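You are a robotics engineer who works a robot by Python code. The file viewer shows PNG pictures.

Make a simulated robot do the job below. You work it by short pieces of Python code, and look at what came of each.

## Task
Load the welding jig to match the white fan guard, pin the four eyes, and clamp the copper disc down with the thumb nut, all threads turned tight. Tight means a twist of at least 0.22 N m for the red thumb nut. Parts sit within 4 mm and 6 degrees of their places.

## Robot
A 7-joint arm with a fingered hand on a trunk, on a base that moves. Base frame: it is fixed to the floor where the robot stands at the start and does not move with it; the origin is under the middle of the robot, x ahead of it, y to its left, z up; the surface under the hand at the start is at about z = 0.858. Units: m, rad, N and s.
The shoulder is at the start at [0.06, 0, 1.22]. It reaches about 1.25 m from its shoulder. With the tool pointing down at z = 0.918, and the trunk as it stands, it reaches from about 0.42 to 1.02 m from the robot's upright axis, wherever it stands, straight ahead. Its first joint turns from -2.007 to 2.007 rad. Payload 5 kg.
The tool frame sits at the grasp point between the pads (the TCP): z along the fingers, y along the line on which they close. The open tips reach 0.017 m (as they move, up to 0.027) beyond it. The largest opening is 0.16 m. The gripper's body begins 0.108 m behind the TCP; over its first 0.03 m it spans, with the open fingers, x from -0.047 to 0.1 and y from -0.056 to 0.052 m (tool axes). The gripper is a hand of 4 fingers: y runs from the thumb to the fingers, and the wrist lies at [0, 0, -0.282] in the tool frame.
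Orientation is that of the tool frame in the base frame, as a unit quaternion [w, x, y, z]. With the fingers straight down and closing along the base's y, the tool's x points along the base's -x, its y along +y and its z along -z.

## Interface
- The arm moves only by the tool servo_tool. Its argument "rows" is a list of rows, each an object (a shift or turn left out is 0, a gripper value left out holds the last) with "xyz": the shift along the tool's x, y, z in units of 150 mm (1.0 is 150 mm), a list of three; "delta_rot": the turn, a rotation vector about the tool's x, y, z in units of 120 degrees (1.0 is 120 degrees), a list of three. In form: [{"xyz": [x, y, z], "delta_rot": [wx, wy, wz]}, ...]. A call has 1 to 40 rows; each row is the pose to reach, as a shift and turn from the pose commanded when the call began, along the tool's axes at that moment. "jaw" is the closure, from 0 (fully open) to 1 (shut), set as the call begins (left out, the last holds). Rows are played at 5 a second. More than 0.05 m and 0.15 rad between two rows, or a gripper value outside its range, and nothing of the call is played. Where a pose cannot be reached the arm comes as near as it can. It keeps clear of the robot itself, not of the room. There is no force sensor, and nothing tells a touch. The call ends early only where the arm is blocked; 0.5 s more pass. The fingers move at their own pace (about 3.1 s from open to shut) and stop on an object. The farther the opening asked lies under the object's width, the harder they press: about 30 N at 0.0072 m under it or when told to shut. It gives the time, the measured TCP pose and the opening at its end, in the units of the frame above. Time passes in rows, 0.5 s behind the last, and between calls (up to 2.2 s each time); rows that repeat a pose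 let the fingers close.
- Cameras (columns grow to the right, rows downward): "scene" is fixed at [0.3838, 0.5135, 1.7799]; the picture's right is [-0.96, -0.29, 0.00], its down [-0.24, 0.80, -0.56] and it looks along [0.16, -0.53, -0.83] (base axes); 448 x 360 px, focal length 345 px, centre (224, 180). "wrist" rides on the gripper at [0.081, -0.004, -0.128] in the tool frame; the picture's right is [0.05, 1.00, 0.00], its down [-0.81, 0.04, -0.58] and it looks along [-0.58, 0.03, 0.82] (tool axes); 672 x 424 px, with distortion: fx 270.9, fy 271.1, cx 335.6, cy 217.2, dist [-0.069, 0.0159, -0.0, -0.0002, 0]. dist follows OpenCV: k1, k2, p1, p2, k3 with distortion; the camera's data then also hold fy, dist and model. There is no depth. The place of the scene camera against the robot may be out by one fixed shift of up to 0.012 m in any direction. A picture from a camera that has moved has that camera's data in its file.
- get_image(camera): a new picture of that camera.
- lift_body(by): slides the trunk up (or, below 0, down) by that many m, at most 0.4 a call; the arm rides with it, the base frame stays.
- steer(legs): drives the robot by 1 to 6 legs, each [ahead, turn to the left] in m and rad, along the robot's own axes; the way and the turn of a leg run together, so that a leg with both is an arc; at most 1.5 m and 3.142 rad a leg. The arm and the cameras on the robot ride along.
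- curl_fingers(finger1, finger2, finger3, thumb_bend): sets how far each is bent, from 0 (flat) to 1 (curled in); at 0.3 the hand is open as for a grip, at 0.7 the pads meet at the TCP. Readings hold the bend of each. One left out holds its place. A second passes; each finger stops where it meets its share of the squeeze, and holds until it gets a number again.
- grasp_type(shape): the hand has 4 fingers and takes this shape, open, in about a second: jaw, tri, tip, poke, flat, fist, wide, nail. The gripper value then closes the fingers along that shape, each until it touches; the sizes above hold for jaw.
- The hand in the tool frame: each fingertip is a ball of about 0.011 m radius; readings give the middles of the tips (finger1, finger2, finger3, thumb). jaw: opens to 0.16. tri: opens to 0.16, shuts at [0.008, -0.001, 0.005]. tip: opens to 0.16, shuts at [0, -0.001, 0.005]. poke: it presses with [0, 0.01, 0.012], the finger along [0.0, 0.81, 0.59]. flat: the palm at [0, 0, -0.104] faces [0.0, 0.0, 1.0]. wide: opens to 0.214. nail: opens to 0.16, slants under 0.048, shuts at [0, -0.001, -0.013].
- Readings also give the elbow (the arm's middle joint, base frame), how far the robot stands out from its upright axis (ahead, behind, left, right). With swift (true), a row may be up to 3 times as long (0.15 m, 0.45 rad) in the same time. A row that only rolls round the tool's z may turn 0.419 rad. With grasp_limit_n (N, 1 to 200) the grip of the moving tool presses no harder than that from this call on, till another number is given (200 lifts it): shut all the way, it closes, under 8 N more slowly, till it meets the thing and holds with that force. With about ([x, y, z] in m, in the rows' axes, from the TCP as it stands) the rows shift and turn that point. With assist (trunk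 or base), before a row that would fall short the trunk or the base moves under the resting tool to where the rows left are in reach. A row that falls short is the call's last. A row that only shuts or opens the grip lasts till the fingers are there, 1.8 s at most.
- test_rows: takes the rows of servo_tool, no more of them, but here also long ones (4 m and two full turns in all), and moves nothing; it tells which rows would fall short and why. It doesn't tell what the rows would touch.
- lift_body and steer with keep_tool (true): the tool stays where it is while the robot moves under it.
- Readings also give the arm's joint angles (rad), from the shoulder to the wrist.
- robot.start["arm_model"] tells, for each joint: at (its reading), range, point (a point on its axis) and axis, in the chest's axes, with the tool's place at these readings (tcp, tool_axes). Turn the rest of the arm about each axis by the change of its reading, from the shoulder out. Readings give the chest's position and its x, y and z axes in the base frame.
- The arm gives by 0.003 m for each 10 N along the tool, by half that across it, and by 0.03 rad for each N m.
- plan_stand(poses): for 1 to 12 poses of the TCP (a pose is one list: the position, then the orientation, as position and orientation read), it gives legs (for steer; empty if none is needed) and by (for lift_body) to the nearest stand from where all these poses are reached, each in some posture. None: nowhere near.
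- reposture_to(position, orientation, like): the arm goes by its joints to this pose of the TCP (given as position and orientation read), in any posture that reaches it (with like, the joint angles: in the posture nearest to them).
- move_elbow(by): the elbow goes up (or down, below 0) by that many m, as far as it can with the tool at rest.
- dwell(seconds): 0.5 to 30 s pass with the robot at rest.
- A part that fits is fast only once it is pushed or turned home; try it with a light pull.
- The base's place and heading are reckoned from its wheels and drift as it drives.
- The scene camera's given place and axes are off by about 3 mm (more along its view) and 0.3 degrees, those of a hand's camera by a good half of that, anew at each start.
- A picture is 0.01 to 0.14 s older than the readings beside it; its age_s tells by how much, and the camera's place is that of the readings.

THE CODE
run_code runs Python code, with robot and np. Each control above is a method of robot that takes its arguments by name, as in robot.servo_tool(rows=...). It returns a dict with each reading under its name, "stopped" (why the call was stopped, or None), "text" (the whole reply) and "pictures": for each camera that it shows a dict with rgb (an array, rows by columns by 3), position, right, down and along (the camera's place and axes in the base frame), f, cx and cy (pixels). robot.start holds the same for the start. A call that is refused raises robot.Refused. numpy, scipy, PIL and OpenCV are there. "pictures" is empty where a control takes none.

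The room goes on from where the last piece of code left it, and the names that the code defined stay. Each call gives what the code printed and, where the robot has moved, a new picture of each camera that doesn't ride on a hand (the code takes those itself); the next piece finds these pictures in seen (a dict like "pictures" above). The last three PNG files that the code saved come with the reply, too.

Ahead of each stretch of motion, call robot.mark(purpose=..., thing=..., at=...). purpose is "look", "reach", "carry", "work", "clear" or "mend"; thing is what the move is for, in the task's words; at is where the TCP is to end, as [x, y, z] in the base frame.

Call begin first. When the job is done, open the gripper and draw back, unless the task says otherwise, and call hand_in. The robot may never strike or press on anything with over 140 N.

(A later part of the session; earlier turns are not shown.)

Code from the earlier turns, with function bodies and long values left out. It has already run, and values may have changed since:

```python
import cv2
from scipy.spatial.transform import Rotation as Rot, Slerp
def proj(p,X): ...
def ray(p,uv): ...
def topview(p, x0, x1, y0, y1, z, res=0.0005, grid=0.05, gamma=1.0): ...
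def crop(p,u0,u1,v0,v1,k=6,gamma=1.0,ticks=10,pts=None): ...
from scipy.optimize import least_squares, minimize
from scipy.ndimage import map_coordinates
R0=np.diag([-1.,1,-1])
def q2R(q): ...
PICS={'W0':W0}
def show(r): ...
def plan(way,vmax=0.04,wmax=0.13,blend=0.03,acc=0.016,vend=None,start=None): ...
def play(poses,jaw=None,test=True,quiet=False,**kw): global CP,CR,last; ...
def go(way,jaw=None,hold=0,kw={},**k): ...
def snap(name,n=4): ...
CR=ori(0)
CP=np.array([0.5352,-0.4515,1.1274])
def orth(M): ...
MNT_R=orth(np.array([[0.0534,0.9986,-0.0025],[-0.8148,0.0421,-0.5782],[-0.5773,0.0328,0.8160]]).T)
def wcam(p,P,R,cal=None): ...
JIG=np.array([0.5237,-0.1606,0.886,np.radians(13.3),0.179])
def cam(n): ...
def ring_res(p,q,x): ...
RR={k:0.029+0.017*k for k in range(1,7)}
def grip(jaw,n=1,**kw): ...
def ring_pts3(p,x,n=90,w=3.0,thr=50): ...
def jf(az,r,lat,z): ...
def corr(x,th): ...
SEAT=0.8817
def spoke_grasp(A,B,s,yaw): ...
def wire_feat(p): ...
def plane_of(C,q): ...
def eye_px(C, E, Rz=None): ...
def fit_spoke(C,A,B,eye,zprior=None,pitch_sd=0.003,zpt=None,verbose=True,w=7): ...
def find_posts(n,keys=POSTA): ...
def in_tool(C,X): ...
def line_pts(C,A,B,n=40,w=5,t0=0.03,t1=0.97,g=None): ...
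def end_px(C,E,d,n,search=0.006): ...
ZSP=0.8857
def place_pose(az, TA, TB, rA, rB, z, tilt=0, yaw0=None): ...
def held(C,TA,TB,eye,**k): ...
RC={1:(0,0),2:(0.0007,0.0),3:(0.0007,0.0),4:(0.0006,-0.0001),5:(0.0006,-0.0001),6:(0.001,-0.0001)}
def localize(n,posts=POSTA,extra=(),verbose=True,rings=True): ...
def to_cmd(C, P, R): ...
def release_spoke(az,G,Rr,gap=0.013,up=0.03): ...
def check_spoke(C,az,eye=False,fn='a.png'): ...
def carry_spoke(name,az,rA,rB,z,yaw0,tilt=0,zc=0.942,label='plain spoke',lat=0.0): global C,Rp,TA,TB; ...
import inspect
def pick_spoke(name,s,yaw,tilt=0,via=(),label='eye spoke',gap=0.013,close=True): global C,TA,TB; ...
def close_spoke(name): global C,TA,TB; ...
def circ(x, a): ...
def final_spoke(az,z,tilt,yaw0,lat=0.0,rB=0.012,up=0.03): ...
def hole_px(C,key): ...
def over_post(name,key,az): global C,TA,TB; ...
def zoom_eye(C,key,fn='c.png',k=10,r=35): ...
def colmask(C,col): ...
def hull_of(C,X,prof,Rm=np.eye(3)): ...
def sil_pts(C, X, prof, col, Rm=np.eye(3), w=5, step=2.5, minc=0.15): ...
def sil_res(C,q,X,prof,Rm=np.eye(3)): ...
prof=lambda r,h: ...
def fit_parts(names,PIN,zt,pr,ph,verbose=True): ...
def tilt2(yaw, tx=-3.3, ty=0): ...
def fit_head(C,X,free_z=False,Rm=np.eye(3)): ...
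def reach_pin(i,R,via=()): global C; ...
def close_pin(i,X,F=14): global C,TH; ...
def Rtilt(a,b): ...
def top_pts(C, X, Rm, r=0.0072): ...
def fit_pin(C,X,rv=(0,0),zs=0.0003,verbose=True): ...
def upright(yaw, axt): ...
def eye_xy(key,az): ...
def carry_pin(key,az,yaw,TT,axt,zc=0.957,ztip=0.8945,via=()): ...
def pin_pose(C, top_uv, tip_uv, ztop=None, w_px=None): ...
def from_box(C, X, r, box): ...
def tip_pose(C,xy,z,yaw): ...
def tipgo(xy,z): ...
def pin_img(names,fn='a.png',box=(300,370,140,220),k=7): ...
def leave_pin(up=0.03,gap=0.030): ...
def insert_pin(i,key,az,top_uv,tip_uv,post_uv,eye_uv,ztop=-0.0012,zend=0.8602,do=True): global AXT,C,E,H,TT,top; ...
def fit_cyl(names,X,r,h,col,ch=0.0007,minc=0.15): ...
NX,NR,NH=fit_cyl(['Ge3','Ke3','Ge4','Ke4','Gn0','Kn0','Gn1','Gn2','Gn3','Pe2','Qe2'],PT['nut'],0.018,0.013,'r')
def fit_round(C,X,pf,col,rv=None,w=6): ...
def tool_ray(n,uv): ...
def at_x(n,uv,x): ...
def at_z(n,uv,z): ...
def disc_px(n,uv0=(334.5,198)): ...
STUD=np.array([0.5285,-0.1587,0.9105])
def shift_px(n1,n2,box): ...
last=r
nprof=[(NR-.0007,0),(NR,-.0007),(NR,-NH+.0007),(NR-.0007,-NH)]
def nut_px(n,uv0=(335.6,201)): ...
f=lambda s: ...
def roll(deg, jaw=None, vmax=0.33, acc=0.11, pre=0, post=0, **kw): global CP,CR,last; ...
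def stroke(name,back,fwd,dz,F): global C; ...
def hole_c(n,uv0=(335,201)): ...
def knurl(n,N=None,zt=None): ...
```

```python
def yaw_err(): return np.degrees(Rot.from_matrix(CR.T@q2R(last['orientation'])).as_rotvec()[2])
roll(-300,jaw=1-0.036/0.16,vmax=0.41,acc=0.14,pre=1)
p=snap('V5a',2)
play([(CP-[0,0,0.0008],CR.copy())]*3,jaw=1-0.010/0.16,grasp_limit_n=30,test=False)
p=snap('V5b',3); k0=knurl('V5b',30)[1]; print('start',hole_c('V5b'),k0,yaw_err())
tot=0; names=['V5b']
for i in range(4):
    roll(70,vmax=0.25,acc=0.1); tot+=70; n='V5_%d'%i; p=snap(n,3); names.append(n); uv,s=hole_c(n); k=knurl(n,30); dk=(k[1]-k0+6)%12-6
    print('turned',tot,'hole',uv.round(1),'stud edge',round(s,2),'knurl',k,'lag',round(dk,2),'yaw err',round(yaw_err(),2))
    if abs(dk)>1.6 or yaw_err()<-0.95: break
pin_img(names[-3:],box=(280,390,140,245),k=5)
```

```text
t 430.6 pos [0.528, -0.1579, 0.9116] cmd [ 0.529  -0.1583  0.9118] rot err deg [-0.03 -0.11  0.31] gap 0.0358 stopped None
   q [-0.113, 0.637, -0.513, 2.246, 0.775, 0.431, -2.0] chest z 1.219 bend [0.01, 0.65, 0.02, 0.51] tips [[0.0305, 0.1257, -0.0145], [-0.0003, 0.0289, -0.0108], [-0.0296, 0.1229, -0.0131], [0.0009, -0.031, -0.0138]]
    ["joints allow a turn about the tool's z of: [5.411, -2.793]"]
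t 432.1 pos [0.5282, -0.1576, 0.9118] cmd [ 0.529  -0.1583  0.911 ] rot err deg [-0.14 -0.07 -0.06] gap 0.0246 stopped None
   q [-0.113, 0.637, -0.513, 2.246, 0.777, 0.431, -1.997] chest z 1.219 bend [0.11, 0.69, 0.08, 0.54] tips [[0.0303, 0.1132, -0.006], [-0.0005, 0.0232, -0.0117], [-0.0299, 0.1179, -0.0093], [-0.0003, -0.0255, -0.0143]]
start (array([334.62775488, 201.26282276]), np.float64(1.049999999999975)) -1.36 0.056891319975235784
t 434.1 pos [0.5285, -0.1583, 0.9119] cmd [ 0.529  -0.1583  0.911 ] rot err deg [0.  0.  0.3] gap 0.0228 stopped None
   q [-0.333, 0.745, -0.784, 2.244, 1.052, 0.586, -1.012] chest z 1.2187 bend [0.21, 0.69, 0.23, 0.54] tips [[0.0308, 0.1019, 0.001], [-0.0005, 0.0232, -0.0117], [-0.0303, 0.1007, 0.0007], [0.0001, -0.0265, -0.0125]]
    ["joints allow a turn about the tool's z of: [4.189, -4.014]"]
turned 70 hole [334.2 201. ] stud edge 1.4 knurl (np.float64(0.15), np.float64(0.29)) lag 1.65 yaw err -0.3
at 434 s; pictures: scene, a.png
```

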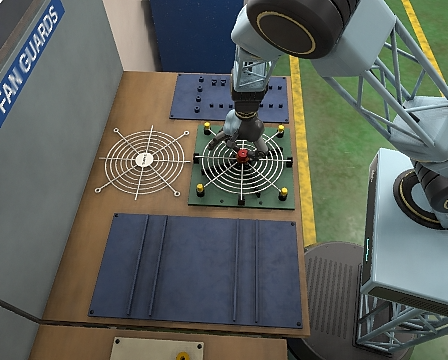

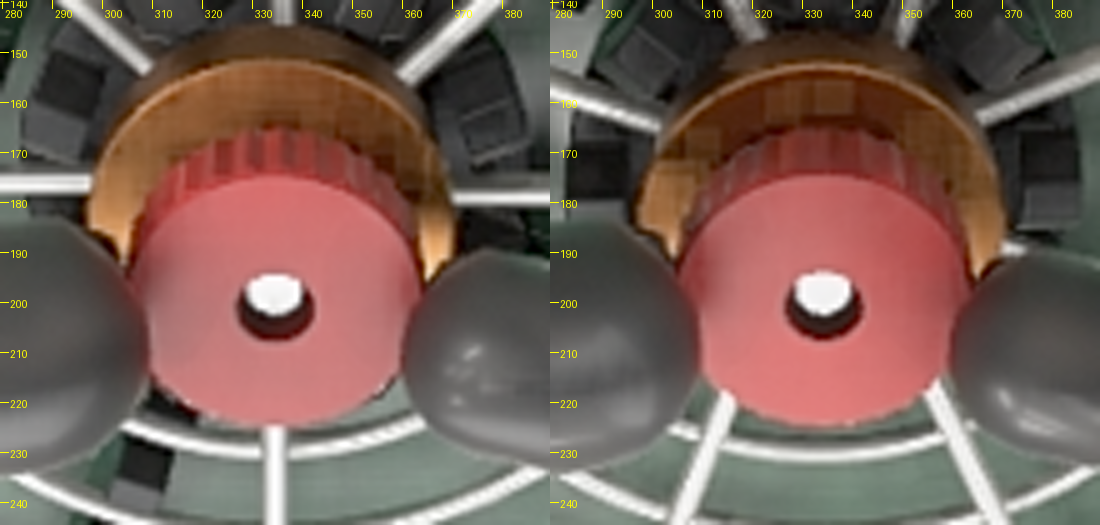

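```python
for i in range(1,3):
    roll(110,vmax=0.25,acc=0.1); tot+=110; n='V5_%d'%i; p=snap(n,4); names.append(n); uv,s=hole_c(n); k=knurl(n,30); dk=(k[1]-k0+6)%12-6
    print('turned',tot,'hole',uv.round(1),'stud edge',round(s,2),'knurl',k,'lag',round(dk,2),'yaw err',round(yaw_err(),2))
    if abs(dk)>2.6 or yaw_err()<-0.9: break
pin_img(names[-3:],box=(280,390,140,245),k=5)
```

```text
t 436.4 pos [0.5282, -0.1599, 0.9121] cmd [ 0.529  -0.1583  0.911 ] rot err deg [-0.18 -0.18  1.17] gap 0.021 stopped None
   q [-0.532, 0.939, -1.059, 2.246, 1.278, 0.824, 0.735] chest z 1.2197 bend [0.27, 0.69, 0.26, 0.54] tips [[0.0303, 0.0947, 0.0041], [-0.0005, 0.0232, -0.0117], [-0.0301, 0.096, 0.0036], [0.0001, -0.0265, -0.0125]]
    ["joints allow a turn about the tool's z of: [2.269, -5.934]"]
turned 180 hole [334.2 201.6] stud edge 1.15 knurl (np.float64(0.21), np.float64(2.6)) lag 3.96 yaw err -1.17
at 436 s; pictures: scene, a.png
```

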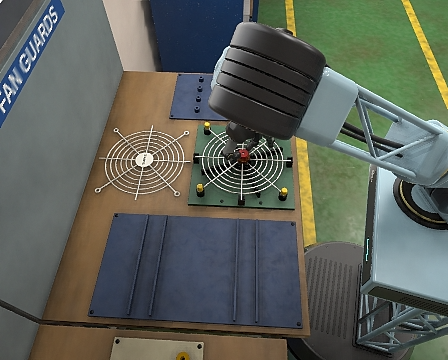

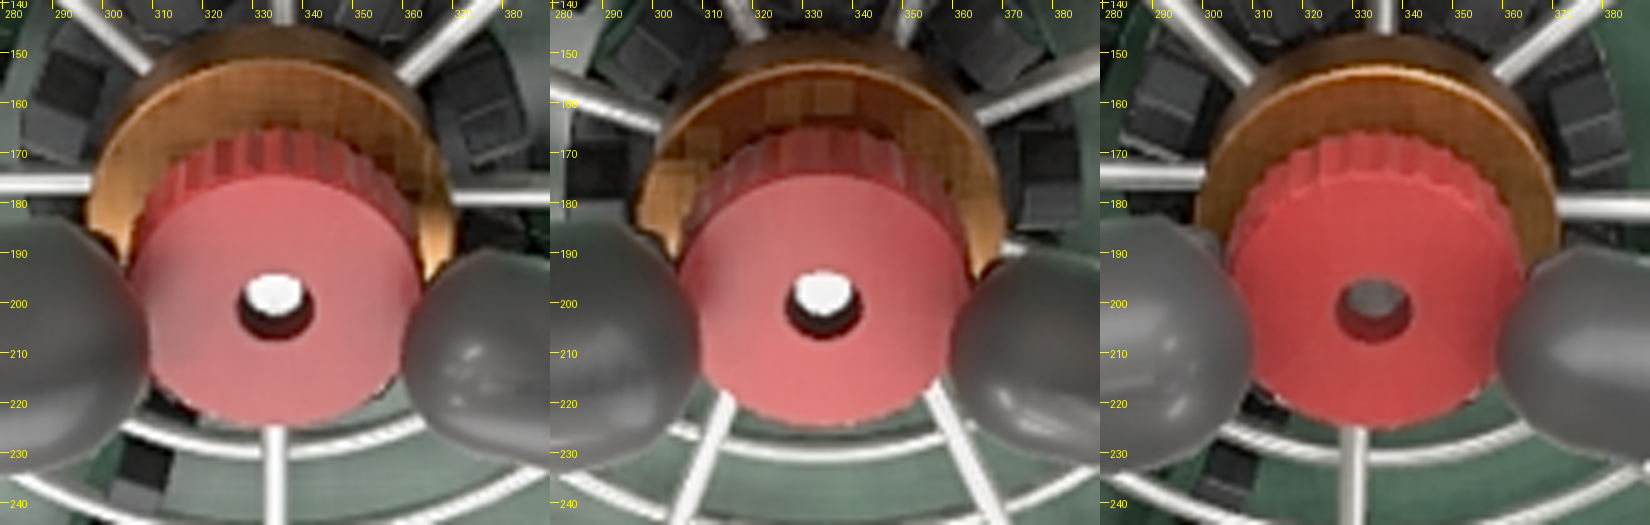

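```python
def cam_yaw(n):
    # yaw of the hand against the jig, from the spokes and combs in the picture (relative use only)
    return None
def world_img(n,z,r0,r1,res=0.0003):
    c=localize(n,posts=[],verbose=False); return c
roll(18,vmax=0.08,acc=0.05,post=1); p=snap('V5_2',4); uv,s=hole_c('V5_2'); k=knurl('V5_2',30)
print('hole',uv.round(1),'stud edge',round(s,2),'knurl',k,'before',knurl('V5_1',30),'yaw err',round(yaw_err(),2))
pin_img(['V5_1','V5_2'],box=(295,375,150,230),k=9)
```

```text
t 437.8 pos [0.528, -0.1601, 0.9121] cmd [ 0.529  -0.1583  0.911 ] rot err deg [-0.31  0.15  0.28] gap 0.0208 stopped None
   q [-0.56, 0.981, -1.098, 2.243, 1.304, 0.869, 1.051] chest z 1.2192 bend [0.27, 0.7, 0.26, 0.54] tips [[0.0303, 0.0947, 0.0041], [0.0002, 0.0212, -0.0115], [-0.0301, 0.096, 0.0036], [-0.0002, -0.0258, -0.0135]]
    ["joints allow a turn about the tool's z of: [1.92, -6.283]"]
hole [334.6 201.9] stud edge 1.35 knurl (np.float64(0.22), np.float64(5.75)) before (np.float64(0.21), np.float64(2.6)) yaw err -0.28
at 438 s; pictures: scene, a.png
```

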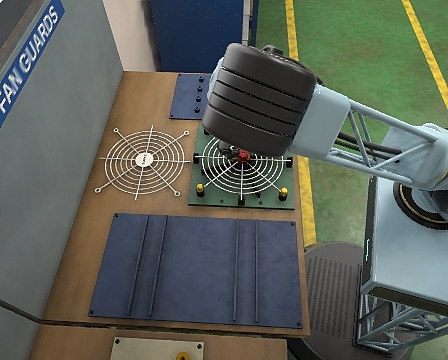

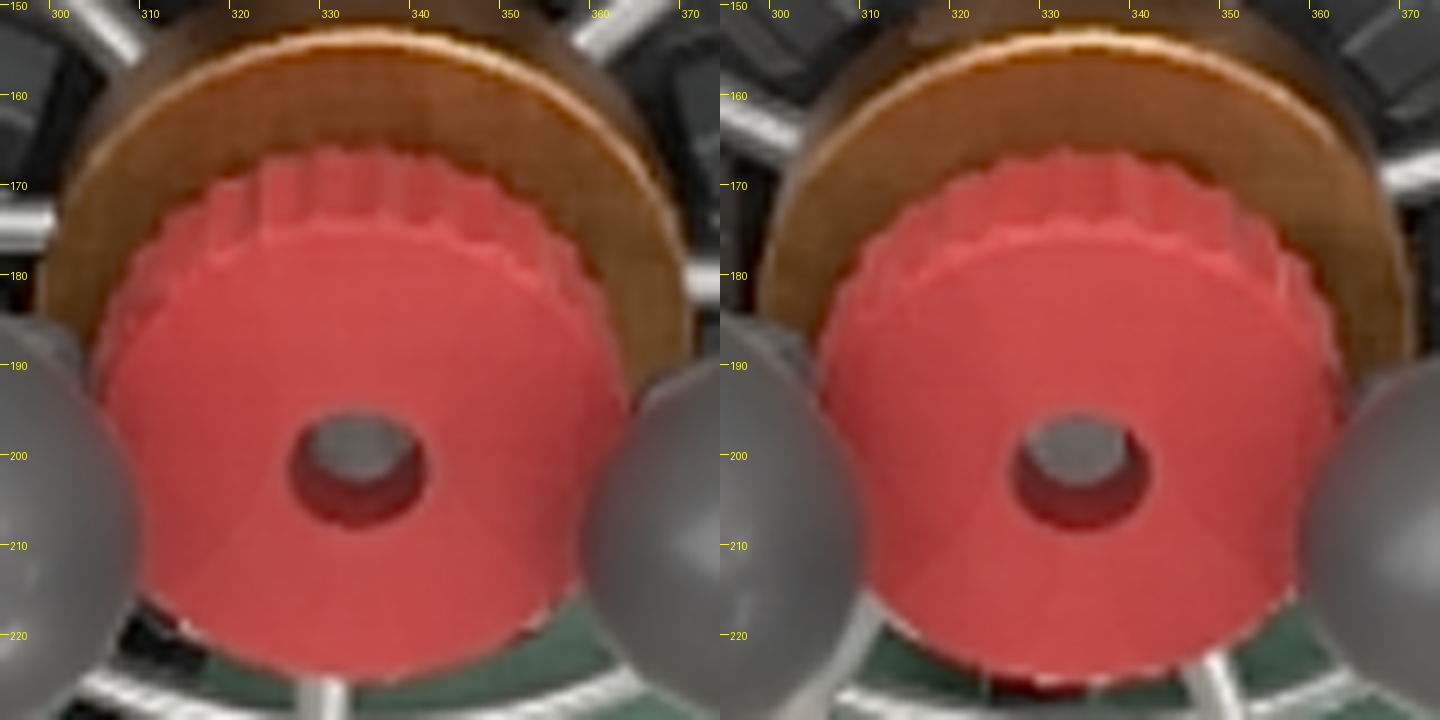

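```python
c=cam('Gn1'); X,n,e=fit_round(c,NX,nprof,'r'); m=colmask(c,'r'); ph=np.linspace(0,2*np.pi,720,endpoint=False); rr=np.arange(0.014,0.020,0.0001)
rad=np.array([(lambda v:np.clip((v-v[-5:].mean())/(v[:5].mean()-v[-5:].mean()),0,1).sum()*.1)(map_coordinates(m,proj(c,X+np.stack([rr*np.cos(f),rr*np.sin(f),0*rr-0.001],-1)).T[::-1],order=1)) for f in ph])
S=abs(np.fft.rfft(rad-rad.mean()))/360; print([(i,round(S[i],3)) for i in np.argsort(-S[15:60])[:5]+15])
topview(c,X[0]-0.022,X[0]+0.022,X[1]-0.022,X[1]+0.022,X[2]-0.001,res=0.00006,grid=0,gamma=0.8).save('a.png')
for n in ('V4b','V4c','V5a','V5b','V5_0','V5_1','V5_2'):
    p=PICS[n]; Rc=orth(np.array([p['right'],p['down'],p['along']]).T)@MNT_R.T; Rr=q2R(p['rd']['orientation']); R_=p['cmd'][1]
    print(n,'yaw err reading',round(np.degrees(Rot.from_matrix(R_.T@Rr).as_rotvec()[2]),2),'camera data',round(np.degrees(Rot.from_matrix(R_.T@Rc).as_rotvec()[2]),2),[(N,knurl(n,N)) for N in (28,30)],hole_c(n)[1].round(2))
```

```text
[(np.int64(30), np.float32(0.179)), (np.int64(29), np.float32(0.022)), (np.int64(15), np.float32(0.02)), (np.int64(16), np.float32(0.015)), (np.int64(18), np.float32(0.015))]
V4b yaw err reading 0.3 camera data 0.26 [(28, (np.float64(0.2), np.float64(-1.62))), (30, (np.float64(0.22), np.float64(-1.2)))] -0.6
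V4c yaw err reading 0.51 camera data 0.52 [(28, (np.float64(0.19), np.float64(-1.3))), (30, (np.float64(0.23), np.float64(-1.35)))] 0.7
V5a yaw err reading -0.31 camera data -0.08 [(28, (np.float64(0.18), np.float64(-2.57))), (30, (np.float64(0.15), np.float64(-3.09)))] 0.7
V5b yaw err reading 0.06 camera data 0.27 [(28, (np.float64(0.1), np.float64(-2.35))), (30, (np.float64(0.06), np.float64(-1.36)))] 1.05
V5_0 yaw err reading -0.3 camera data -0.19 [(28, (np.float64(0.18), np.float64(0.36))), (30, (np.float64(0.15), np.float64(0.29)))] 1.4
V5_1 yaw err reading -1.17 camera data -1.03 [(28, (np.float64(0.17), np.float64(2.91))), (30, (np.float64(0.21), np.float64(2.6)))] 1.15
V5_2 yaw err reading -0.28 camera data -0.29 [(28, (np.float64(0.19), np.float64(6.25))), (30, (np.float64(0.22), np.float64(5.75)))] 1.35
at 438 s; pictures: a.png
```

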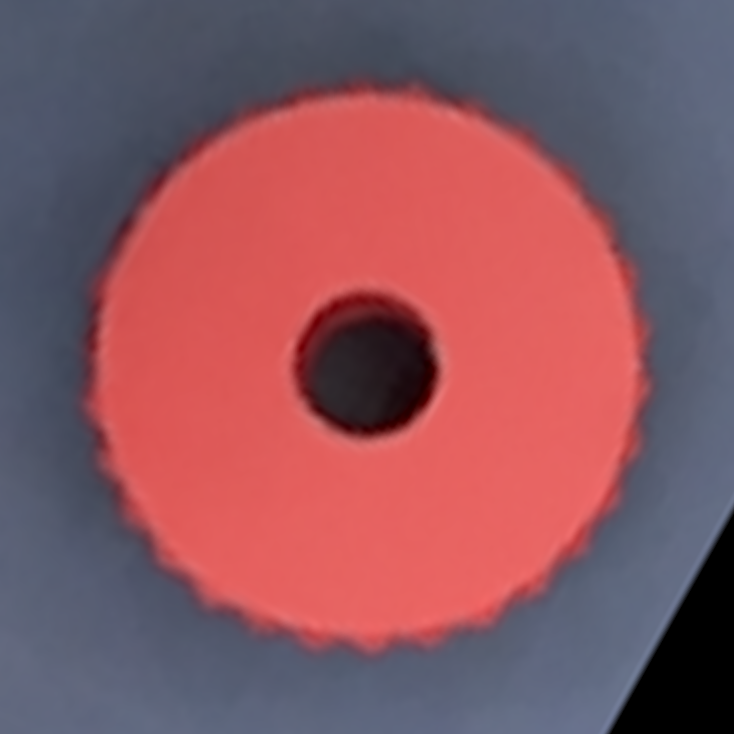

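```python
def rel_yaw(n1,n2,z=0.8855):
    # turn of the hand from picture n1 to n2 (deg, positive = clockwise), by laying the jig's pictures over each other
    c=cam(n1); ims=[]
    for n in (n1,n2):
        cc=wcam(PICS[n],c['P'],c['R']) if np.degrees(Rot.from_matrix(PICS[n1]['cmd'][1].T@PICS[n]['cmd'][1]).magnitude())<0.01 else wcam(PICS[n],c['P'],c['R']@PICS[n1]['cmd'][1].T@PICS[n]['cmd'][1])
        xs=np.arange(-0.16,0.16,0.0005); X,Y=np.meshgrid(xs,xs); P=np.stack([X+STUD[0],Y+STUD[1],np.full_like(X,z)],-1); uv=proj(cc,P).astype(np.float32)
        im=cv2.remap(PICS[n]['rgb'].min(2).astype(np.float32),uv[...,0],uv[...,1],cv2.INTER_LINEAR)
        u,v=uv[...,0],uv[...,1]; m=(np.hypot(X,Y)>0.04)&(np.hypot(X,Y)<0.15)&(v>3)&(u>3)&(u<668)&(((v<165)&(u<480))|((u>275)&(u<410)&(v>245)&(v<345)))
        ims.append((np.clip(im,100,220),m))
    m=(ims[0][1]&ims[1][1]).astype(np.uint8); m=cv2.erode(m,np.ones((7,7),np.uint8)); W=np.eye(2,3,dtype=np.float32)
    cc,W=cv2.findTransformECC(ims[0][0],ims[1][0],W,cv2.MOTION_EUCLIDEAN,(3,100,1e-6),m,5)
    return round(float(np.degrees(np.arctan2(W[1,0],W[0,0]))),2),round(cc,3)
p=snap('V6',3)
grip(1-0.036/0.16,n=1)
p=snap('V7',4)
print('still held',rel_yaw('V5_2','V6'),'spring-back',rel_yaw('V6','V7'),'yaw err',round(yaw_err(),2))
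print('extra turn beyond the commanded 18 deg',rel_yaw('V5_1','V5_2'))
for a,b in (('V5a','V5b'),('V4a','V4b')): print(a,b,rel_yaw(a,b))
print(knurl('V6',30),knurl('V7',30),hole_c('V7'))
pin_img(['V6','V7'],box=(280,390,140,245),k=7)
```

```text
t 439.6 pos [0.5278, -0.158, 0.9109] cmd [ 0.529  -0.1583  0.911 ] rot err deg [-0.31  0.15  0.18] gap 0.0368 stopped None
   q [-0.56, 0.981, -1.096, 2.244, 1.307, 0.867, 1.054] chest z 1.2192 bend [0.02, 0.65, 0.02, 0.51] tips [[0.0304, 0.1225, -0.0134], [-0.0009, 0.0289, -0.0119], [-0.0302, 0.1243, -0.0146], [-0.0003, -0.0308, -0.0142]]
still held (-0.0, 1.0) spring-back (0.32, 0.875) yaw err -0.18
extra turn beyond the commanded 18 deg (2.19, 0.961)
V5a V5b (0.18, 0.988)
V4a V4b (0.26, 0.881)
(np.float64(0.21), np.float64(5.82)) (np.float64(0.21), np.float64(5.41)) (array([336.63946291, 201.46967093]), np.float64(1.1999999999999744))
at 440 s; pictures: scene, a.png
```

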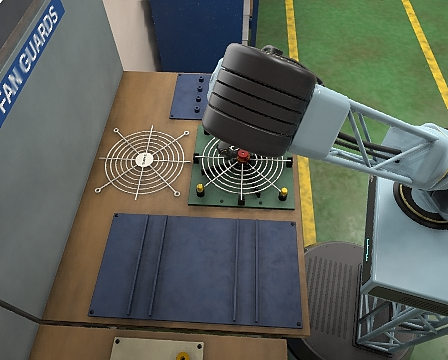

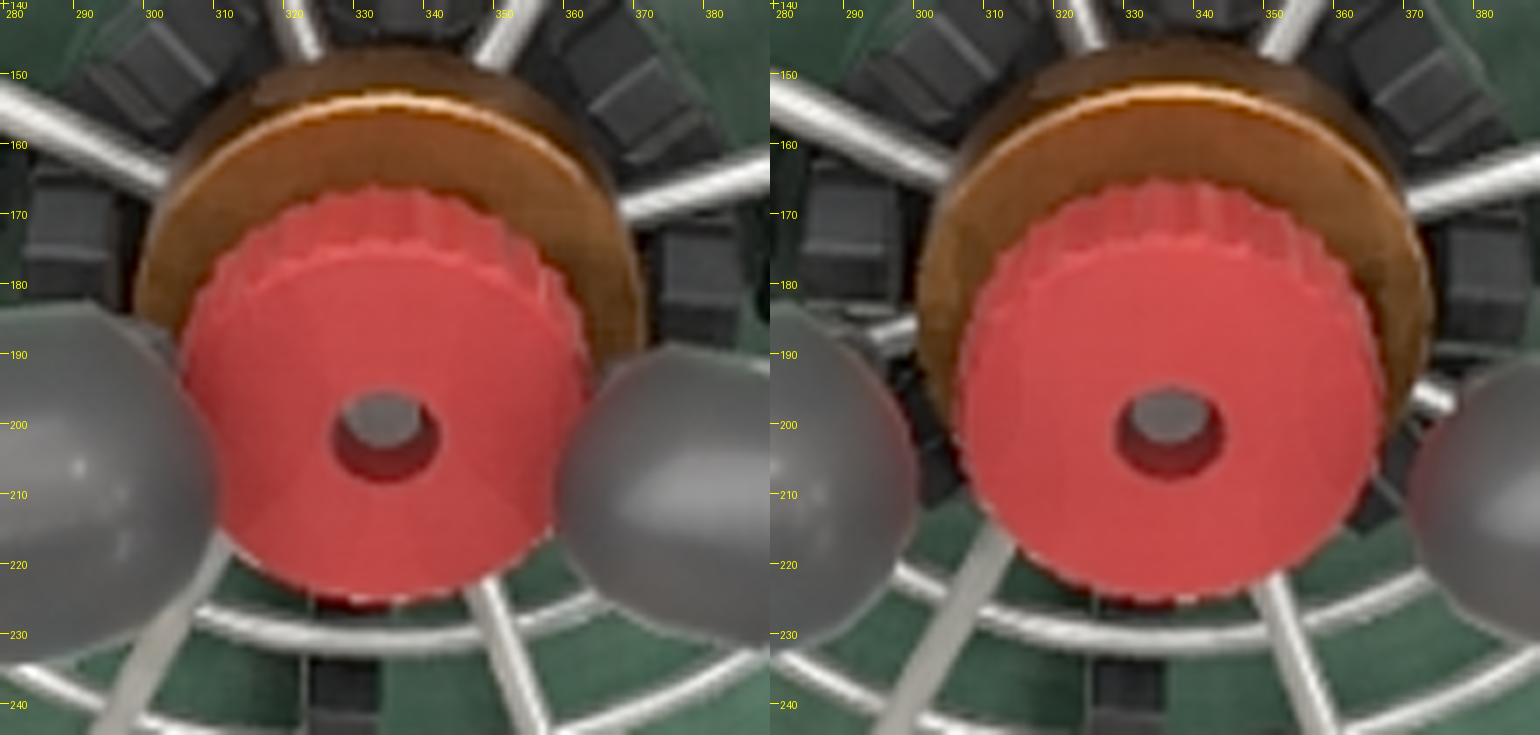

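```python
AZS=[0,45,90,135,180,-135,-90,-45]
def bundle(names):
    Cs={n:localize(n,posts=[],verbose=False) for n in names}; RG={j:np.r_[JIG[:2]+RC[j],SEAT,RR[j],0,0] for j in RC}; obs={}
    for n,c in Cs.items():
        Q={j:ring_pts3(c,RG[j],n=48,w=3) for j in RC}; L={}
        for k,az in enumerate(AZS):
            try: q=line_pts(c,jf(az,0.15 if az%90 else 0.135,0,ZSP),jf(az,0.036,0,ZSP),w=7,t0=0.0,n=70)
            except Exception: q=[]
            if len(q)>=6: L[k]=np.array(q)
        obs[n]=(Q,L)
    def f(x):
        sp=x[:16].reshape(8,2); r=[sp.ravel()/0.001]
        for i,n in enumerate(names):
            d=x[16+6*i:22+6*i]; c=wcam(PICS[n],Cs[n]['P']+d[:3],Rot.from_rotvec(d[3:]).as_matrix()@Cs[n]['R']); Q,L=obs[n]; r+=[d[:3]/0.002,d[3:5]/0.006,d[5:]/0.05]
            r+=[ring_res(c,q,RG[j])/1.0 for j,q in Q.items() if len(q)]
            for k,q in L.items():
                a,b=jf(AZS[k],0.15,sp[k,0],ZSP),jf(AZS[k],0.03,sp[k,1],ZSP); nn=np.cross(a-c['position'],b-c['position']); nn/=np.linalg.norm(nn); r.append(ray(c,q)@nn*c['f']/0.6)
        return np.concatenate(r)
    s=least_squares(f,np.zeros(16+6*len(names)),x_scale=1e-3,loss='soft_l1',max_nfev=15); out={}
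    for i,n in enumerate(names):
        d=s.x[16+6*i:22+6*i]; R=Rot.from_rotvec(d[3:]).as_matrix()@Cs[n]['R']; P=Cs[n]['P']+d[:3]; out[n]=(P,R); e=np.degrees(Rot.from_matrix(PICS[n]['cmd'][1].T@R).as_rotvec())
        rd=np.degrees(Rot.from_matrix(PICS[n]['cmd'][1].T@q2R(PICS[n]['rd']['orientation'])).as_rotvec()[2])
        kn=knurl(n,30); wy=-np.degrees(np.arctan2(R[1,0],R[0,0]))
        print(n,'true-cmd rot',e.round(2),'reading',round(rd,2),'P',P.round(4),'spokes',{k:len(q) for k,q in obs[n][1].items()},'nut phase (cw)',round((wy+kn[1])%12,1),kn[0])
    print((s.x[:16].reshape(8,2)*1e3).round(1).tolist()); return out
B_=bundle(['V4a','V4b','V4c','V5a','V5b','V5_0','V5_1','V5_2','V6','V7'])
```

```text
V4a true-cmd rot [ 0.04  0.09 -0.24] reading -0.04 P [ 0.5287 -0.1588  0.9133] spokes {0: 6, 1: 24, 2: 20, 3: 30, 4: 23, 5: 13, 6: 8} nut phase (cw) 2.9 0.21
V4b true-cmd rot [0.02 0.11 0.08] reading 0.3 P [ 0.5284 -0.1584  0.912 ] spokes {0: 7, 1: 23, 2: 25, 3: 25, 4: 25, 5: 9, 6: 8} nut phase (cw) 2.9 0.22
V4c true-cmd rot [-0.13 -0.03 -0.55] reading 0.51 P [ 0.5281 -0.1582  0.9119] spokes {1: 30, 2: 8, 3: 34, 4: 27} nut phase (cw) 9.1 0.23
V5a true-cmd rot [-0.2   0.03 -0.22] reading -0.31 P [ 0.5288 -0.1593  0.9112] spokes {1: 17, 2: 26, 4: 10, 5: 11, 6: 6, 7: 11} nut phase (cw) 7.7 0.15
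V5b true-cmd rot [-0.22  0.02 -0.06] reading 0.06 P [ 0.5288 -0.1586  0.9116] spokes {1: 12, 2: 26, 4: 8, 5: 7, 6: 12, 7: 34} nut phase (cw) 9.6 0.06
V5_0 true-cmd rot [ 0.07  0.42 -0.79] reading -0.3 P [ 0.5289 -0.1594  0.9117] spokes {0: 10, 1: 17, 5: 28, 6: 25} nut phase (cw) 8.5 0.15
V5_1 true-cmd rot [ 0.11  0.25 -2.62] reading -1.17 P [ 0.5284 -0.1598  0.9123] spokes {0: 46, 1: 17, 2: 12, 3: 43, 4: 15, 7: 15} nut phase (cw) 11.0 0.21
V5_2 true-cmd rot [-0.04  0.07 -0.65] reading -0.28 P [ 0.5283 -0.16    0.9121] spokes {0: 42, 2: 24, 3: 42, 7: 19} nut phase (cw) 10.1 0.22
V6 true-cmd rot [-0.04  0.07 -0.65] reading -0.28 P [ 0.5283 -0.16    0.9121] spokes {0: 42, 2: 24, 3: 42, 7: 19} nut phase (cw) 10.2 0.21
V7 true-cmd rot [ 0.04  0.03 -0.27] reading -0.18 P [ 0.5284 -0.1583  0.9108] spokes {0: 41, 2: 26, 3: 41, 5: 10, 7: 17} nut phase (cw) 10.1 0.21
[[0.2, 1.1], [-0.5, -1.2], [-0.2, -1.2], [-0.1, -1.3], [0.0, -0.8], [0.3, -0.6], [0.2, 1.4], [0.1, 0.1]]
at 440 s; pictures: none, as the robot has not moved
```

```python
print([(n,PICS[n].get('age_s')) for n in ('V4c','V5_0','V5_1','V5_2','V7')])
robot.mark(purpose='reach',thing='red thumb nut',at=[CP[0],CP[1],0.9152])
go([(np.r_[CP[:2],0.926],CR.copy(),0.008)],acc=0.008)
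r=robot.grasp_type(shape='tip'); last=r; show(r)
play([(CP.copy(),CR.copy())]*8+plan([(np.r_[CP[:2],0.9153],CR.copy(),0.004)],acc=0.004),jaw=1-0.045/0.16,grasp_limit_n=200)
p=snap('V8',3); C=localize('V8',posts=[]); print(in_tool(C,np.r_[STUD[:2],0.9142]))
for t in last['fingertips']: print((C['P']+C['R']@np.array(t)).round(4))
crop(C,250,420,120,250,k=7,gamma=0.6).save('a.png')
```

```text
[('V4c', 0.118), ('V5_0', 0.091), ('V5_1', 0.117), ('V5_2', 0.099), ('V7', 0.089)]
t 440.6 pos [0.5294, -0.158, 0.9256] cmd [ 0.529  -0.1583  0.926 ] rot err deg [-0.36  0.05  0.18] gap 0.0368 stopped None
   q [-0.576, 0.96, -1.121, 2.246, 1.272, 0.878, 1.077] chest z 1.2192 bend [0.03, 0.65, 0.02, 0.51] tips [[0.0295, 0.1216, -0.0131], [-0.0009, 0.0289, -0.0119], [-0.0295, 0.1236, -0.0154], [-0.0003, -0.0308, -0.0142]]
t 441.5 pos [0.5274, -0.1595, 0.9258] cmd [ 0.529  -0.1583  0.926 ] rot err deg [-0.31  0.15  0.18] gap 0.1593 stopped None
   q [-0.572, 0.96, -1.121, 2.246, 1.272, 0.878, 1.073] chest z 1.2192 bend [0.03, 0.3, 0.02, 0.32] tips [[0.0295, 0.1216, -0.0131], [0.0008, 0.0903, 0.0063], [-0.0295, 0.1236, -0.0154], [0.0004, -0.0901, 0.005]]
t 446.4 pos [0.528, -0.1598, 0.9152] cmd [ 0.529  -0.1583  0.9153] rot err deg [-0.31  0.15  0.18] gap 0.0468 stopped None
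   q [-0.56, 0.97, -1.1, 2.244, 1.293, 0.866, 1.061] chest z 1.2192 bend [0.04, 0.59, 0.02, 0.58] tips [[0.03, 0.1206, -0.011], [0.0001, 0.0323, 0.0057], [-0.0295, 0.1232, -0.0145], [0.0003, -0.0359, 0.0037]]
loc V8 posts 0 ring pts 126 d [-0.2  0.7  0.3  0.8 -0.   0. ] res [] true-cmd [-0.7 -0.1  0.3]
[0.0004 0.     0.0014]
[ 0.4502 -0.255   0.9271]
[ 0.5025 -0.1779  0.9101]
[ 0.4122 -0.2091  0.9305]
[ 0.5571 -0.137   0.9118]
at 446 s; pictures: scene, a.png
```

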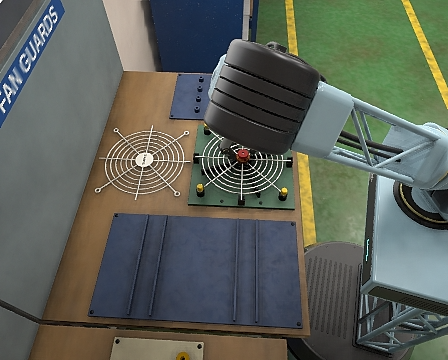

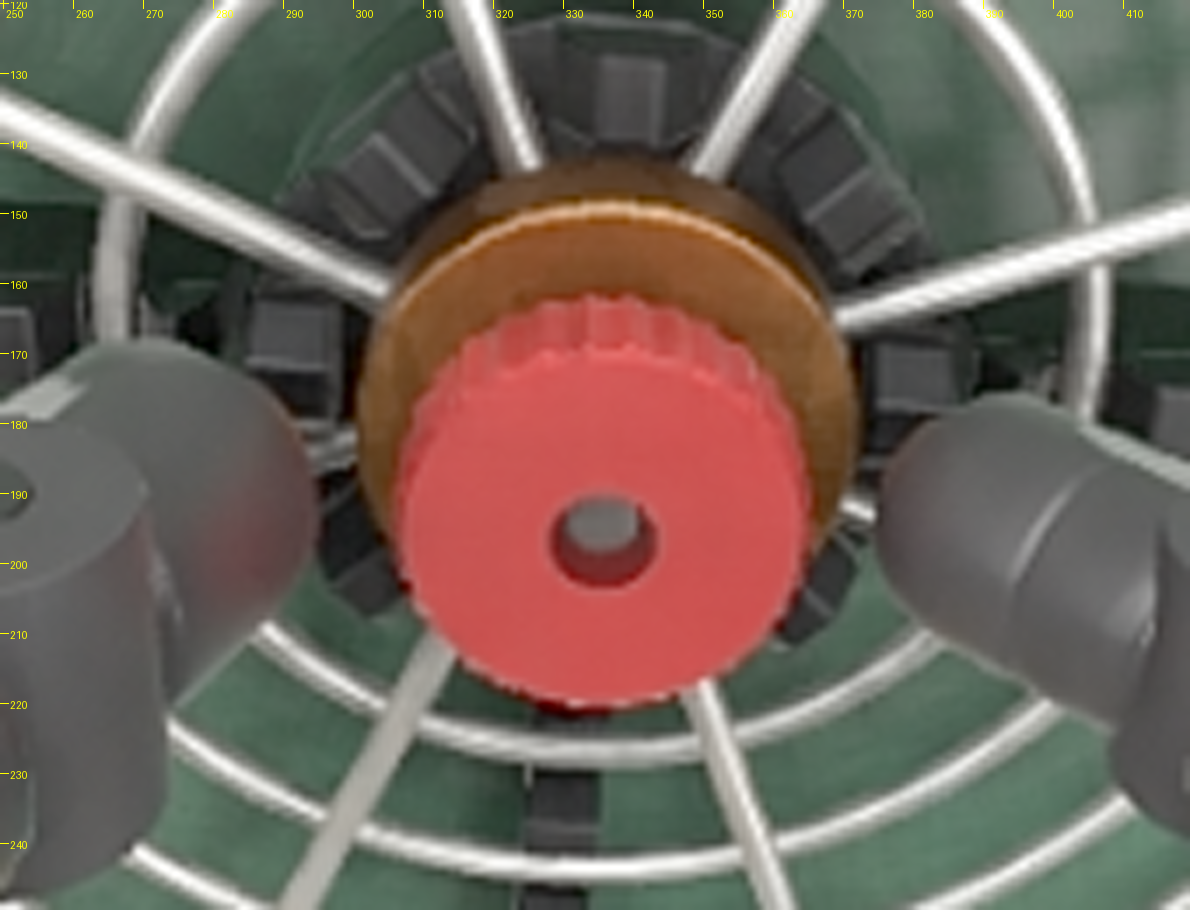

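```python
_hole_c=hole_c
def hole_c(n,uv0=None): return _hole_c(n,(335.5,197.0) if n>='V8' and n[0]=='V' else (335,201))
src=inspect.getsource(knurl).replace('at_z(n,uv,-0.003)',"at_z(n,uv,0.0012 if (n>='V8' and n[0]=='V') else -0.003)"); exec(src)
robot.mark(purpose='work',thing='red thumb nut',at=CP.tolist())
play([(CP-[0,0,0.0006],CR.copy())]*3,jaw=1-0.020/0.16,grasp_limit_n=26,test=False)
p=snap('V8b',3)
roll(30,vmax=0.2,acc=0.12,post=1)
p=snap('V8c',3)
B_=bundle(['V7','V8','V8b','V8c']); pin_img(['V8b','V8c'],box=(280,390,135,240),k=7)
```

```text
t 448.3 pos [0.5282, -0.16, 0.9149] cmd [ 0.529  -0.1583  0.9147] rot err deg [-0.51  0.51  0.02] gap 0.0293 stopped None
   q [-0.565, 0.976, -1.101, 2.241, 1.285, 0.866, 1.073] chest z 1.2192 bend [0.16, 0.63, 0.21, 0.63] tips [[0.0292, 0.1066, 0.0008], [-0.0004, 0.0237, 0.0055], [-0.0301, 0.1029, 0.0013], [0.0, -0.0257, 0.003]]
t 449.6 pos [0.5281, -0.1595, 0.9153] cmd [ 0.529  -0.1583  0.9147] rot err deg [-0.1   0.24 -0.11] gap 0.0288 stopped None
   q [-0.59, 1.023, -1.148, 2.243, 1.325, 0.927, 1.571] chest z 1.2192 bend [0.17, 0.63, 0.25, 0.63] tips [[0.0296, 0.1047, -0.0005], [-0.0004, 0.0237, 0.0055], [-0.0305, 0.0968, 0.0046], [0.0, -0.0257, 0.003]]
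    ["joints allow a turn about the tool's z of: [1.396, -6.283]"]
V7 true-cmd rot [ 0.03 -0.04 -0.25] reading -0.18 P [ 0.5285 -0.1583  0.9107] spokes {0: 41, 2: 26, 3: 41, 5: 10, 7: 17} nut phase (cw) 10.2 0.21
V8 true-cmd rot [ 0.02 -0.07 -0.27] reading -0.18 P [ 0.5281 -0.1587  0.9156] spokes {0: 42, 2: 27, 3: 41, 5: 7, 7: 19} nut phase (cw) 10.2 0.22
V8b true-cmd rot [-0.48 -0.04 -0.24] reading -0.02 P [ 0.5285 -0.1589  0.9147] spokes {0: 41, 2: 25, 3: 41, 5: 7, 7: 23} nut phase (cw) 10.0 0.24
V8c true-cmd rot [-0.15 -0.3  -0.81] reading 0.11 P [ 0.5285 -0.1584  0.9151] spokes {0: 22, 1: 9, 2: 48, 5: 12, 6: 13, 7: 19} nut phase (cw) 11.9 0.17
[[0.2, 0.9], [-0.9, 0.3], [-0.4, -1.4], [-0.2, -1.5], [-0.0, -0.0], [0.5, -0.4], [0.5, 1.4], [0.2, 0.1]]
at 450 s; pictures: scene, a.png
```

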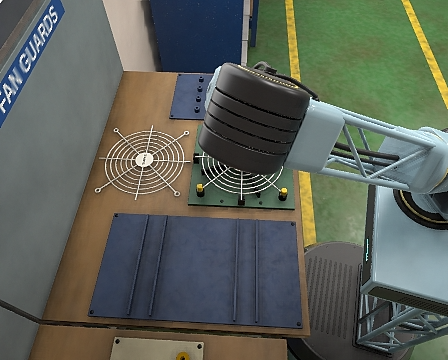

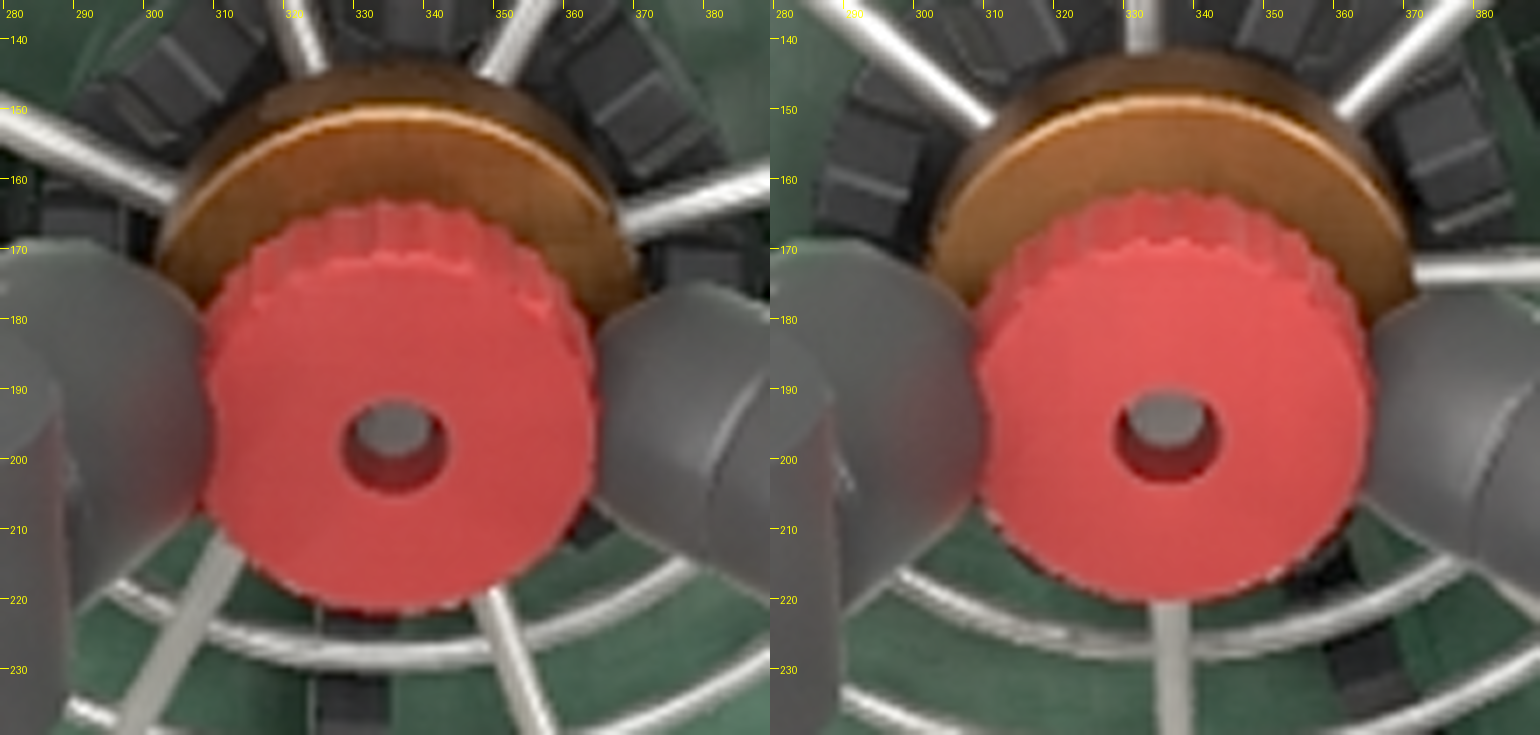

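```python
def tug(deg,name,hold=1):
    global CR,last
    rows=[{'xyz':[0,0,0],'delta_rot':[0,0,deg/120]}]*(1+hold); r=robot.servo_tool(rows=rows); last=r; CR=CR@Rot.from_rotvec([0,0,np.radians(deg)]).as_matrix(); show(r); snap(name,3)
    if r['stopped']: print(r['text'])
tug(10,'V8d')
B_=bundle(['V8','V8b','V8c','V8d']); pin_img(['V8c','V8d'],box=(280,390,135,240),k=7)
```

```text
t 450.1 pos [0.5286, -0.1608, 0.9153] cmd [ 0.529  -0.1583  0.9147] rot err deg [-0.4   0.25  0.41] gap 0.0288 stopped None
   q [-0.593, 1.031, -1.157, 2.243, 1.33, 0.935, 1.733] chest z 1.2191 bend [0.17, 0.63, 0.25, 0.63] tips [[0.0296, 0.1047, -0.0005], [-0.0004, 0.0237, 0.0055], [-0.0305, 0.0968, 0.0046], [0.0, -0.0257, 0.003]]
V8 true-cmd rot [ 0.04 -0.06 -0.25] reading -0.18 P [ 0.5281 -0.1587  0.9156] spokes {0: 42, 2: 27, 3: 41, 5: 7, 7: 19} nut phase (cw) 10.2 0.22
V8b true-cmd rot [-0.46 -0.02 -0.23] reading -0.02 P [ 0.5284 -0.1589  0.9148] spokes {0: 41, 2: 25, 3: 41, 5: 7, 7: 23} nut phase (cw) 10.0 0.24
V8c true-cmd rot [-0.14 -0.28 -0.79] reading 0.11 P [ 0.5285 -0.1584  0.9151] spokes {0: 22, 1: 9, 2: 48, 5: 12, 6: 13, 7: 19} nut phase (cw) 11.9 0.17
V8d true-cmd rot [-0.22  0.05 -1.6 ] reading -0.41 P [ 0.5286 -0.16    0.9151] spokes {0: 13, 1: 26, 2: 37, 4: 8, 5: 12, 6: 15, 7: 12} nut phase (cw) 12.0 0.15
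[[0.2, 0.9], [-0.6, -1.5], [-0.4, -1.4], [-0.2, -1.5], [0.2, -0.4], [0.4, -0.4], [0.5, 1.4], [0.2, 0.0]]
at 450 s; pictures: scene, a.png
```

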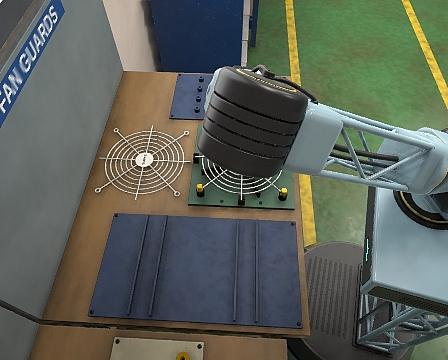

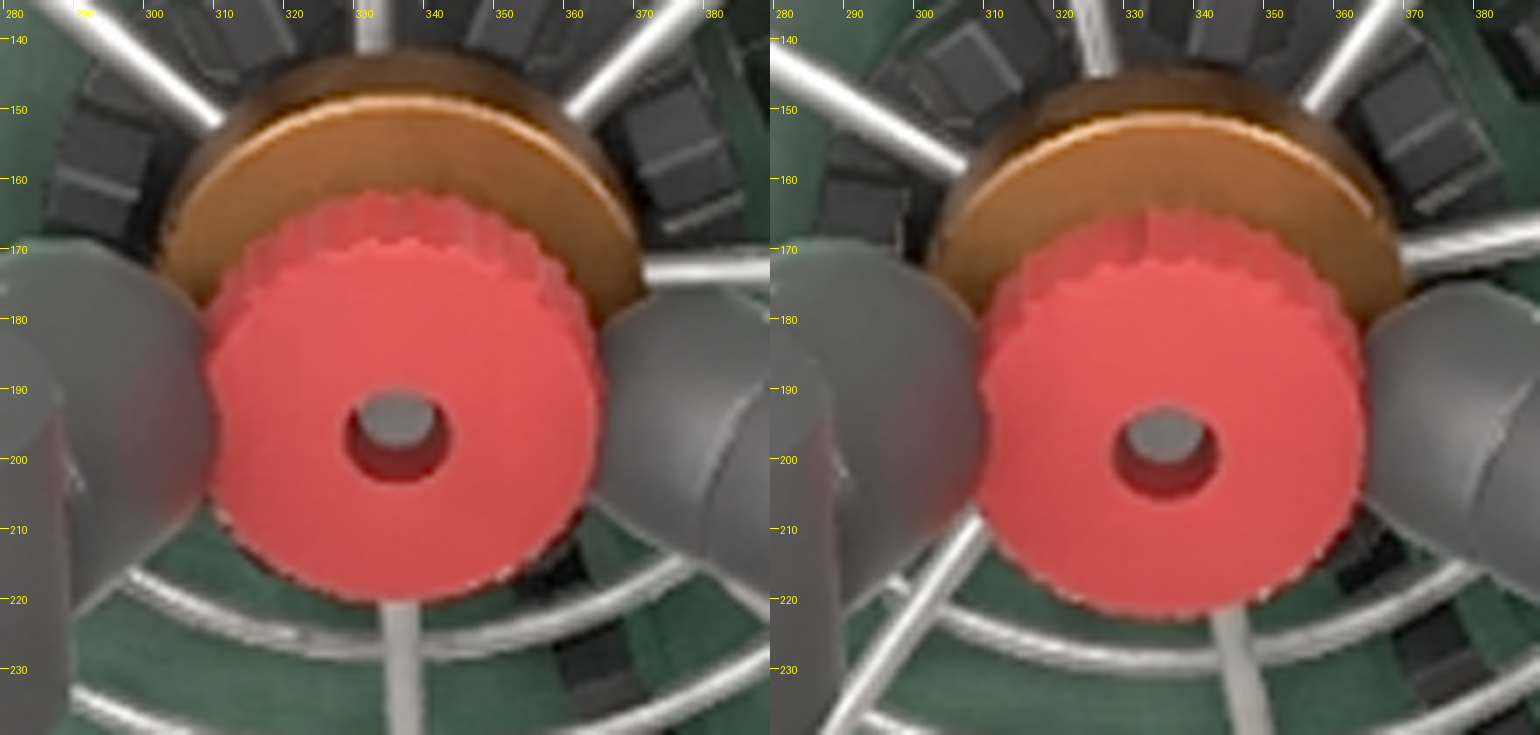

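```python
p=snap('V8e',3)
robot.mark(purpose='clear',thing='red thumb nut',at=(CP+[0,0,0.10]).tolist())
grip(1-0.05/0.16,n=1)
p=snap('V8f',3)
B_=bundle(['V8','V8c','V8d','V8e','V8f']); pin_img(['V8e','V8f'],box=(280,390,135,240),k=7)
```

```text
t 451.8 pos [0.5279, -0.16, 0.9151] cmd [ 0.529  -0.1583  0.9147] rot err deg [-0.   -0.16  0.25] gap 0.051 stopped None
   q [-0.592, 1.028, -1.154, 2.248, 1.342, 0.934, 1.728] chest z 1.2191 bend [0.04, 0.57, 0.01, 0.57] tips [[0.0302, 0.1211, -0.0109], [-0.0008, 0.0358, 0.0066], [-0.0303, 0.1233, -0.014], [0.0003, -0.0371, 0.0035]]
V8 true-cmd rot [ 0.06 -0.06 -0.22] reading -0.18 P [ 0.5281 -0.1587  0.9156] spokes {0: 42, 2: 27, 3: 41, 5: 7, 7: 19} nut phase (cw) 10.2 0.22
V8c true-cmd rot [-0.14 -0.27 -0.77] reading 0.11 P [ 0.5285 -0.1584  0.9151] spokes {0: 22, 1: 9, 2: 48, 5: 12, 6: 13, 7: 19} nut phase (cw) 11.9 0.17
V8d true-cmd rot [-0.21  0.06 -1.58] reading -0.41 P [ 0.5286 -0.16    0.9151] spokes {0: 13, 1: 26, 2: 37, 4: 8, 5: 12, 6: 15, 7: 12} nut phase (cw) 0.0 0.15
V8e true-cmd rot [-0.2   0.07 -1.58] reading -0.41 P [ 0.5286 -0.16    0.9151] spokes {0: 15, 1: 26, 2: 37, 4: 8, 5: 16, 6: 18, 7: 13} nut phase (cw) 0.3 0.16
V8f true-cmd rot [ 0.29 -0.17 -0.38] reading -0.25 P [ 0.5287 -0.1588  0.9141] spokes {0: 8, 1: 28, 2: 40, 4: 15, 5: 11, 6: 20, 7: 8} nut phase (cw) 11.9 0.14
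[[0.1, 0.9], [-0.7, -1.5], [-0.4, -1.4], [-0.3, -1.4], [0.4, -0.5], [0.3, -0.5], [0.4, 1.4], [0.2, -0.1]]
at 452 s; pictures: scene, a.png
```

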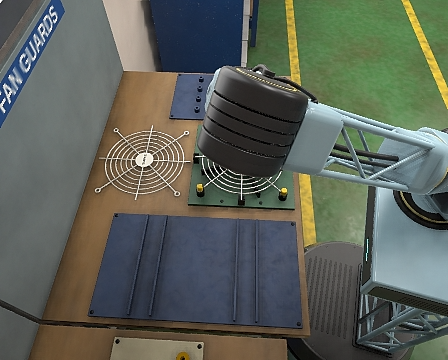

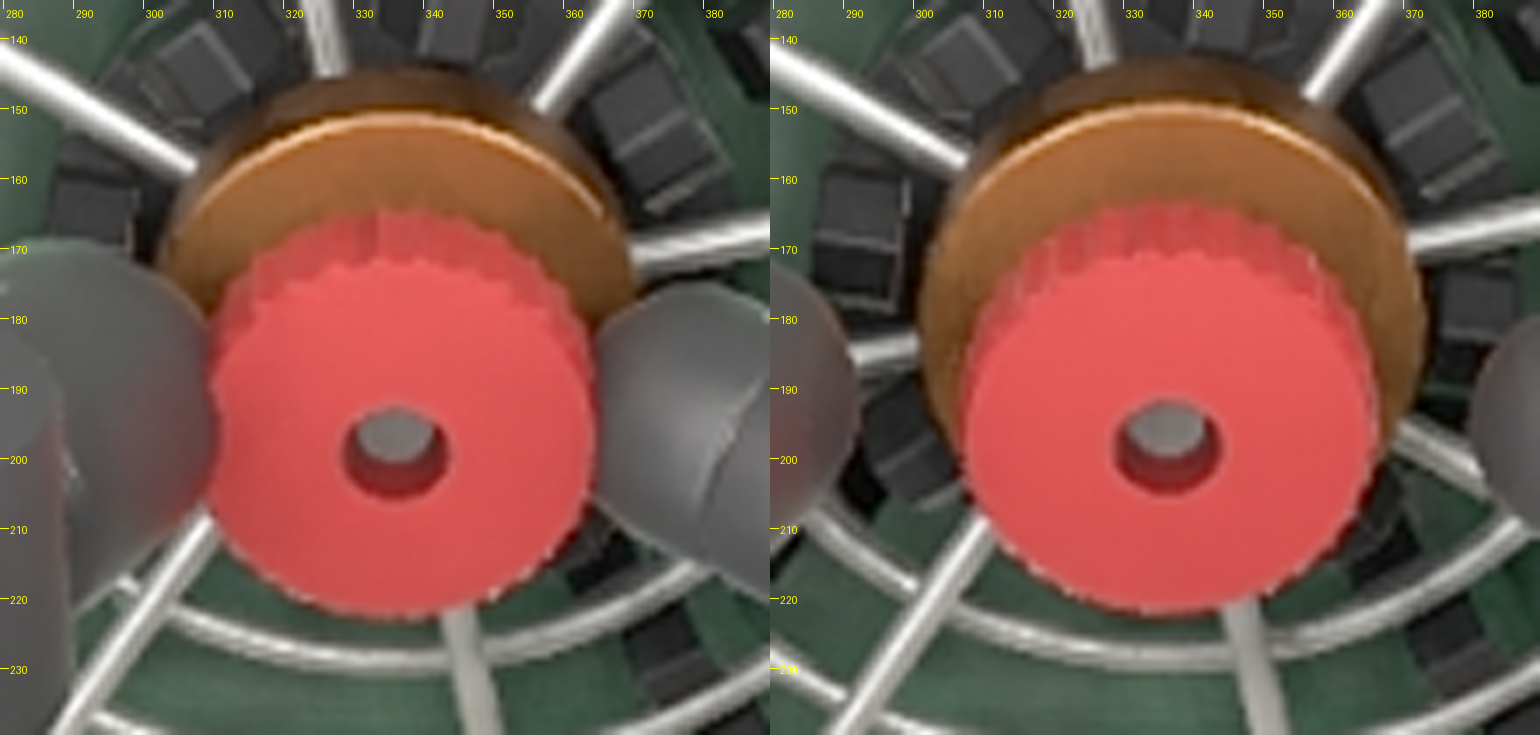

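```python
def nrows(deg,vmax,acc):
    A=np.radians(abs(deg)); s=np.linspace(0,A,2001); v=np.minimum(vmax,np.minimum(np.sqrt((acc*.5)**2+2*acc*s),np.sqrt((acc*.3)**2+2*acc*(A-s))))
    T=np.r_[0,np.cumsum(s[1]*2/(v[1:]+v[:-1]))]; n=int(np.ceil(T[-1])); a=np.degrees(np.interp(np.arange(0,n+1)*T[-1]/n,T,s)); return n,np.diff(a)[-3:].round(1)
for a in ((355,.33,.11),(70,.25,.1),(110,.25,.1),(18,.08,.05),(30,.2,.12)): print(a,nrows(*a))
for n in ('V5_1','V5_2','V6','V7','V8b','V8c','V8d','V8e','V8f'):
    p=PICS[n]; Rc=orth(np.array([p['right'],p['down'],p['along']]).T)@MNT_R.T
    print(n,p.get('age_s'),p['rd'].get('time_s'),round(np.degrees(Rot.from_matrix(p['cmd'][1].T@Rc).as_rotvec()[2]),2))
r=robot.get_image(camera='wrist'); print(r['text'][:600])
```

```text
(355, 0.33, 0.11) (22, array([16.1, 10.4,  4.7]))
(70, 0.25, 0.1) (7, array([13.4,  9.4,  4.2]))
(110, 0.25, 0.1) (10, array([13.3,  9.3,  4.2]))
(18, 0.08, 0.05) (5, array([4.4, 4.3, 2.2]))
(30, 0.2, 0.12) (4, array([10. ,  9.5,  4.6]))
V5_1 0.117 436.4 -1.03
V5_2 0.099 437.8 -0.29
V6 0.099 437.8 -0.29
V7 0.089 439.6 0.01
V8b 0.106 448.3 0.04
V8c 0.095 449.6 0.07
V8d 0.097 450.1 -0.38
V8e 0.097 450.1 -0.38
V8f 0.12 451.8 -0.01
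taken
at 452 s; pictures: none, as the robot has not moved
```

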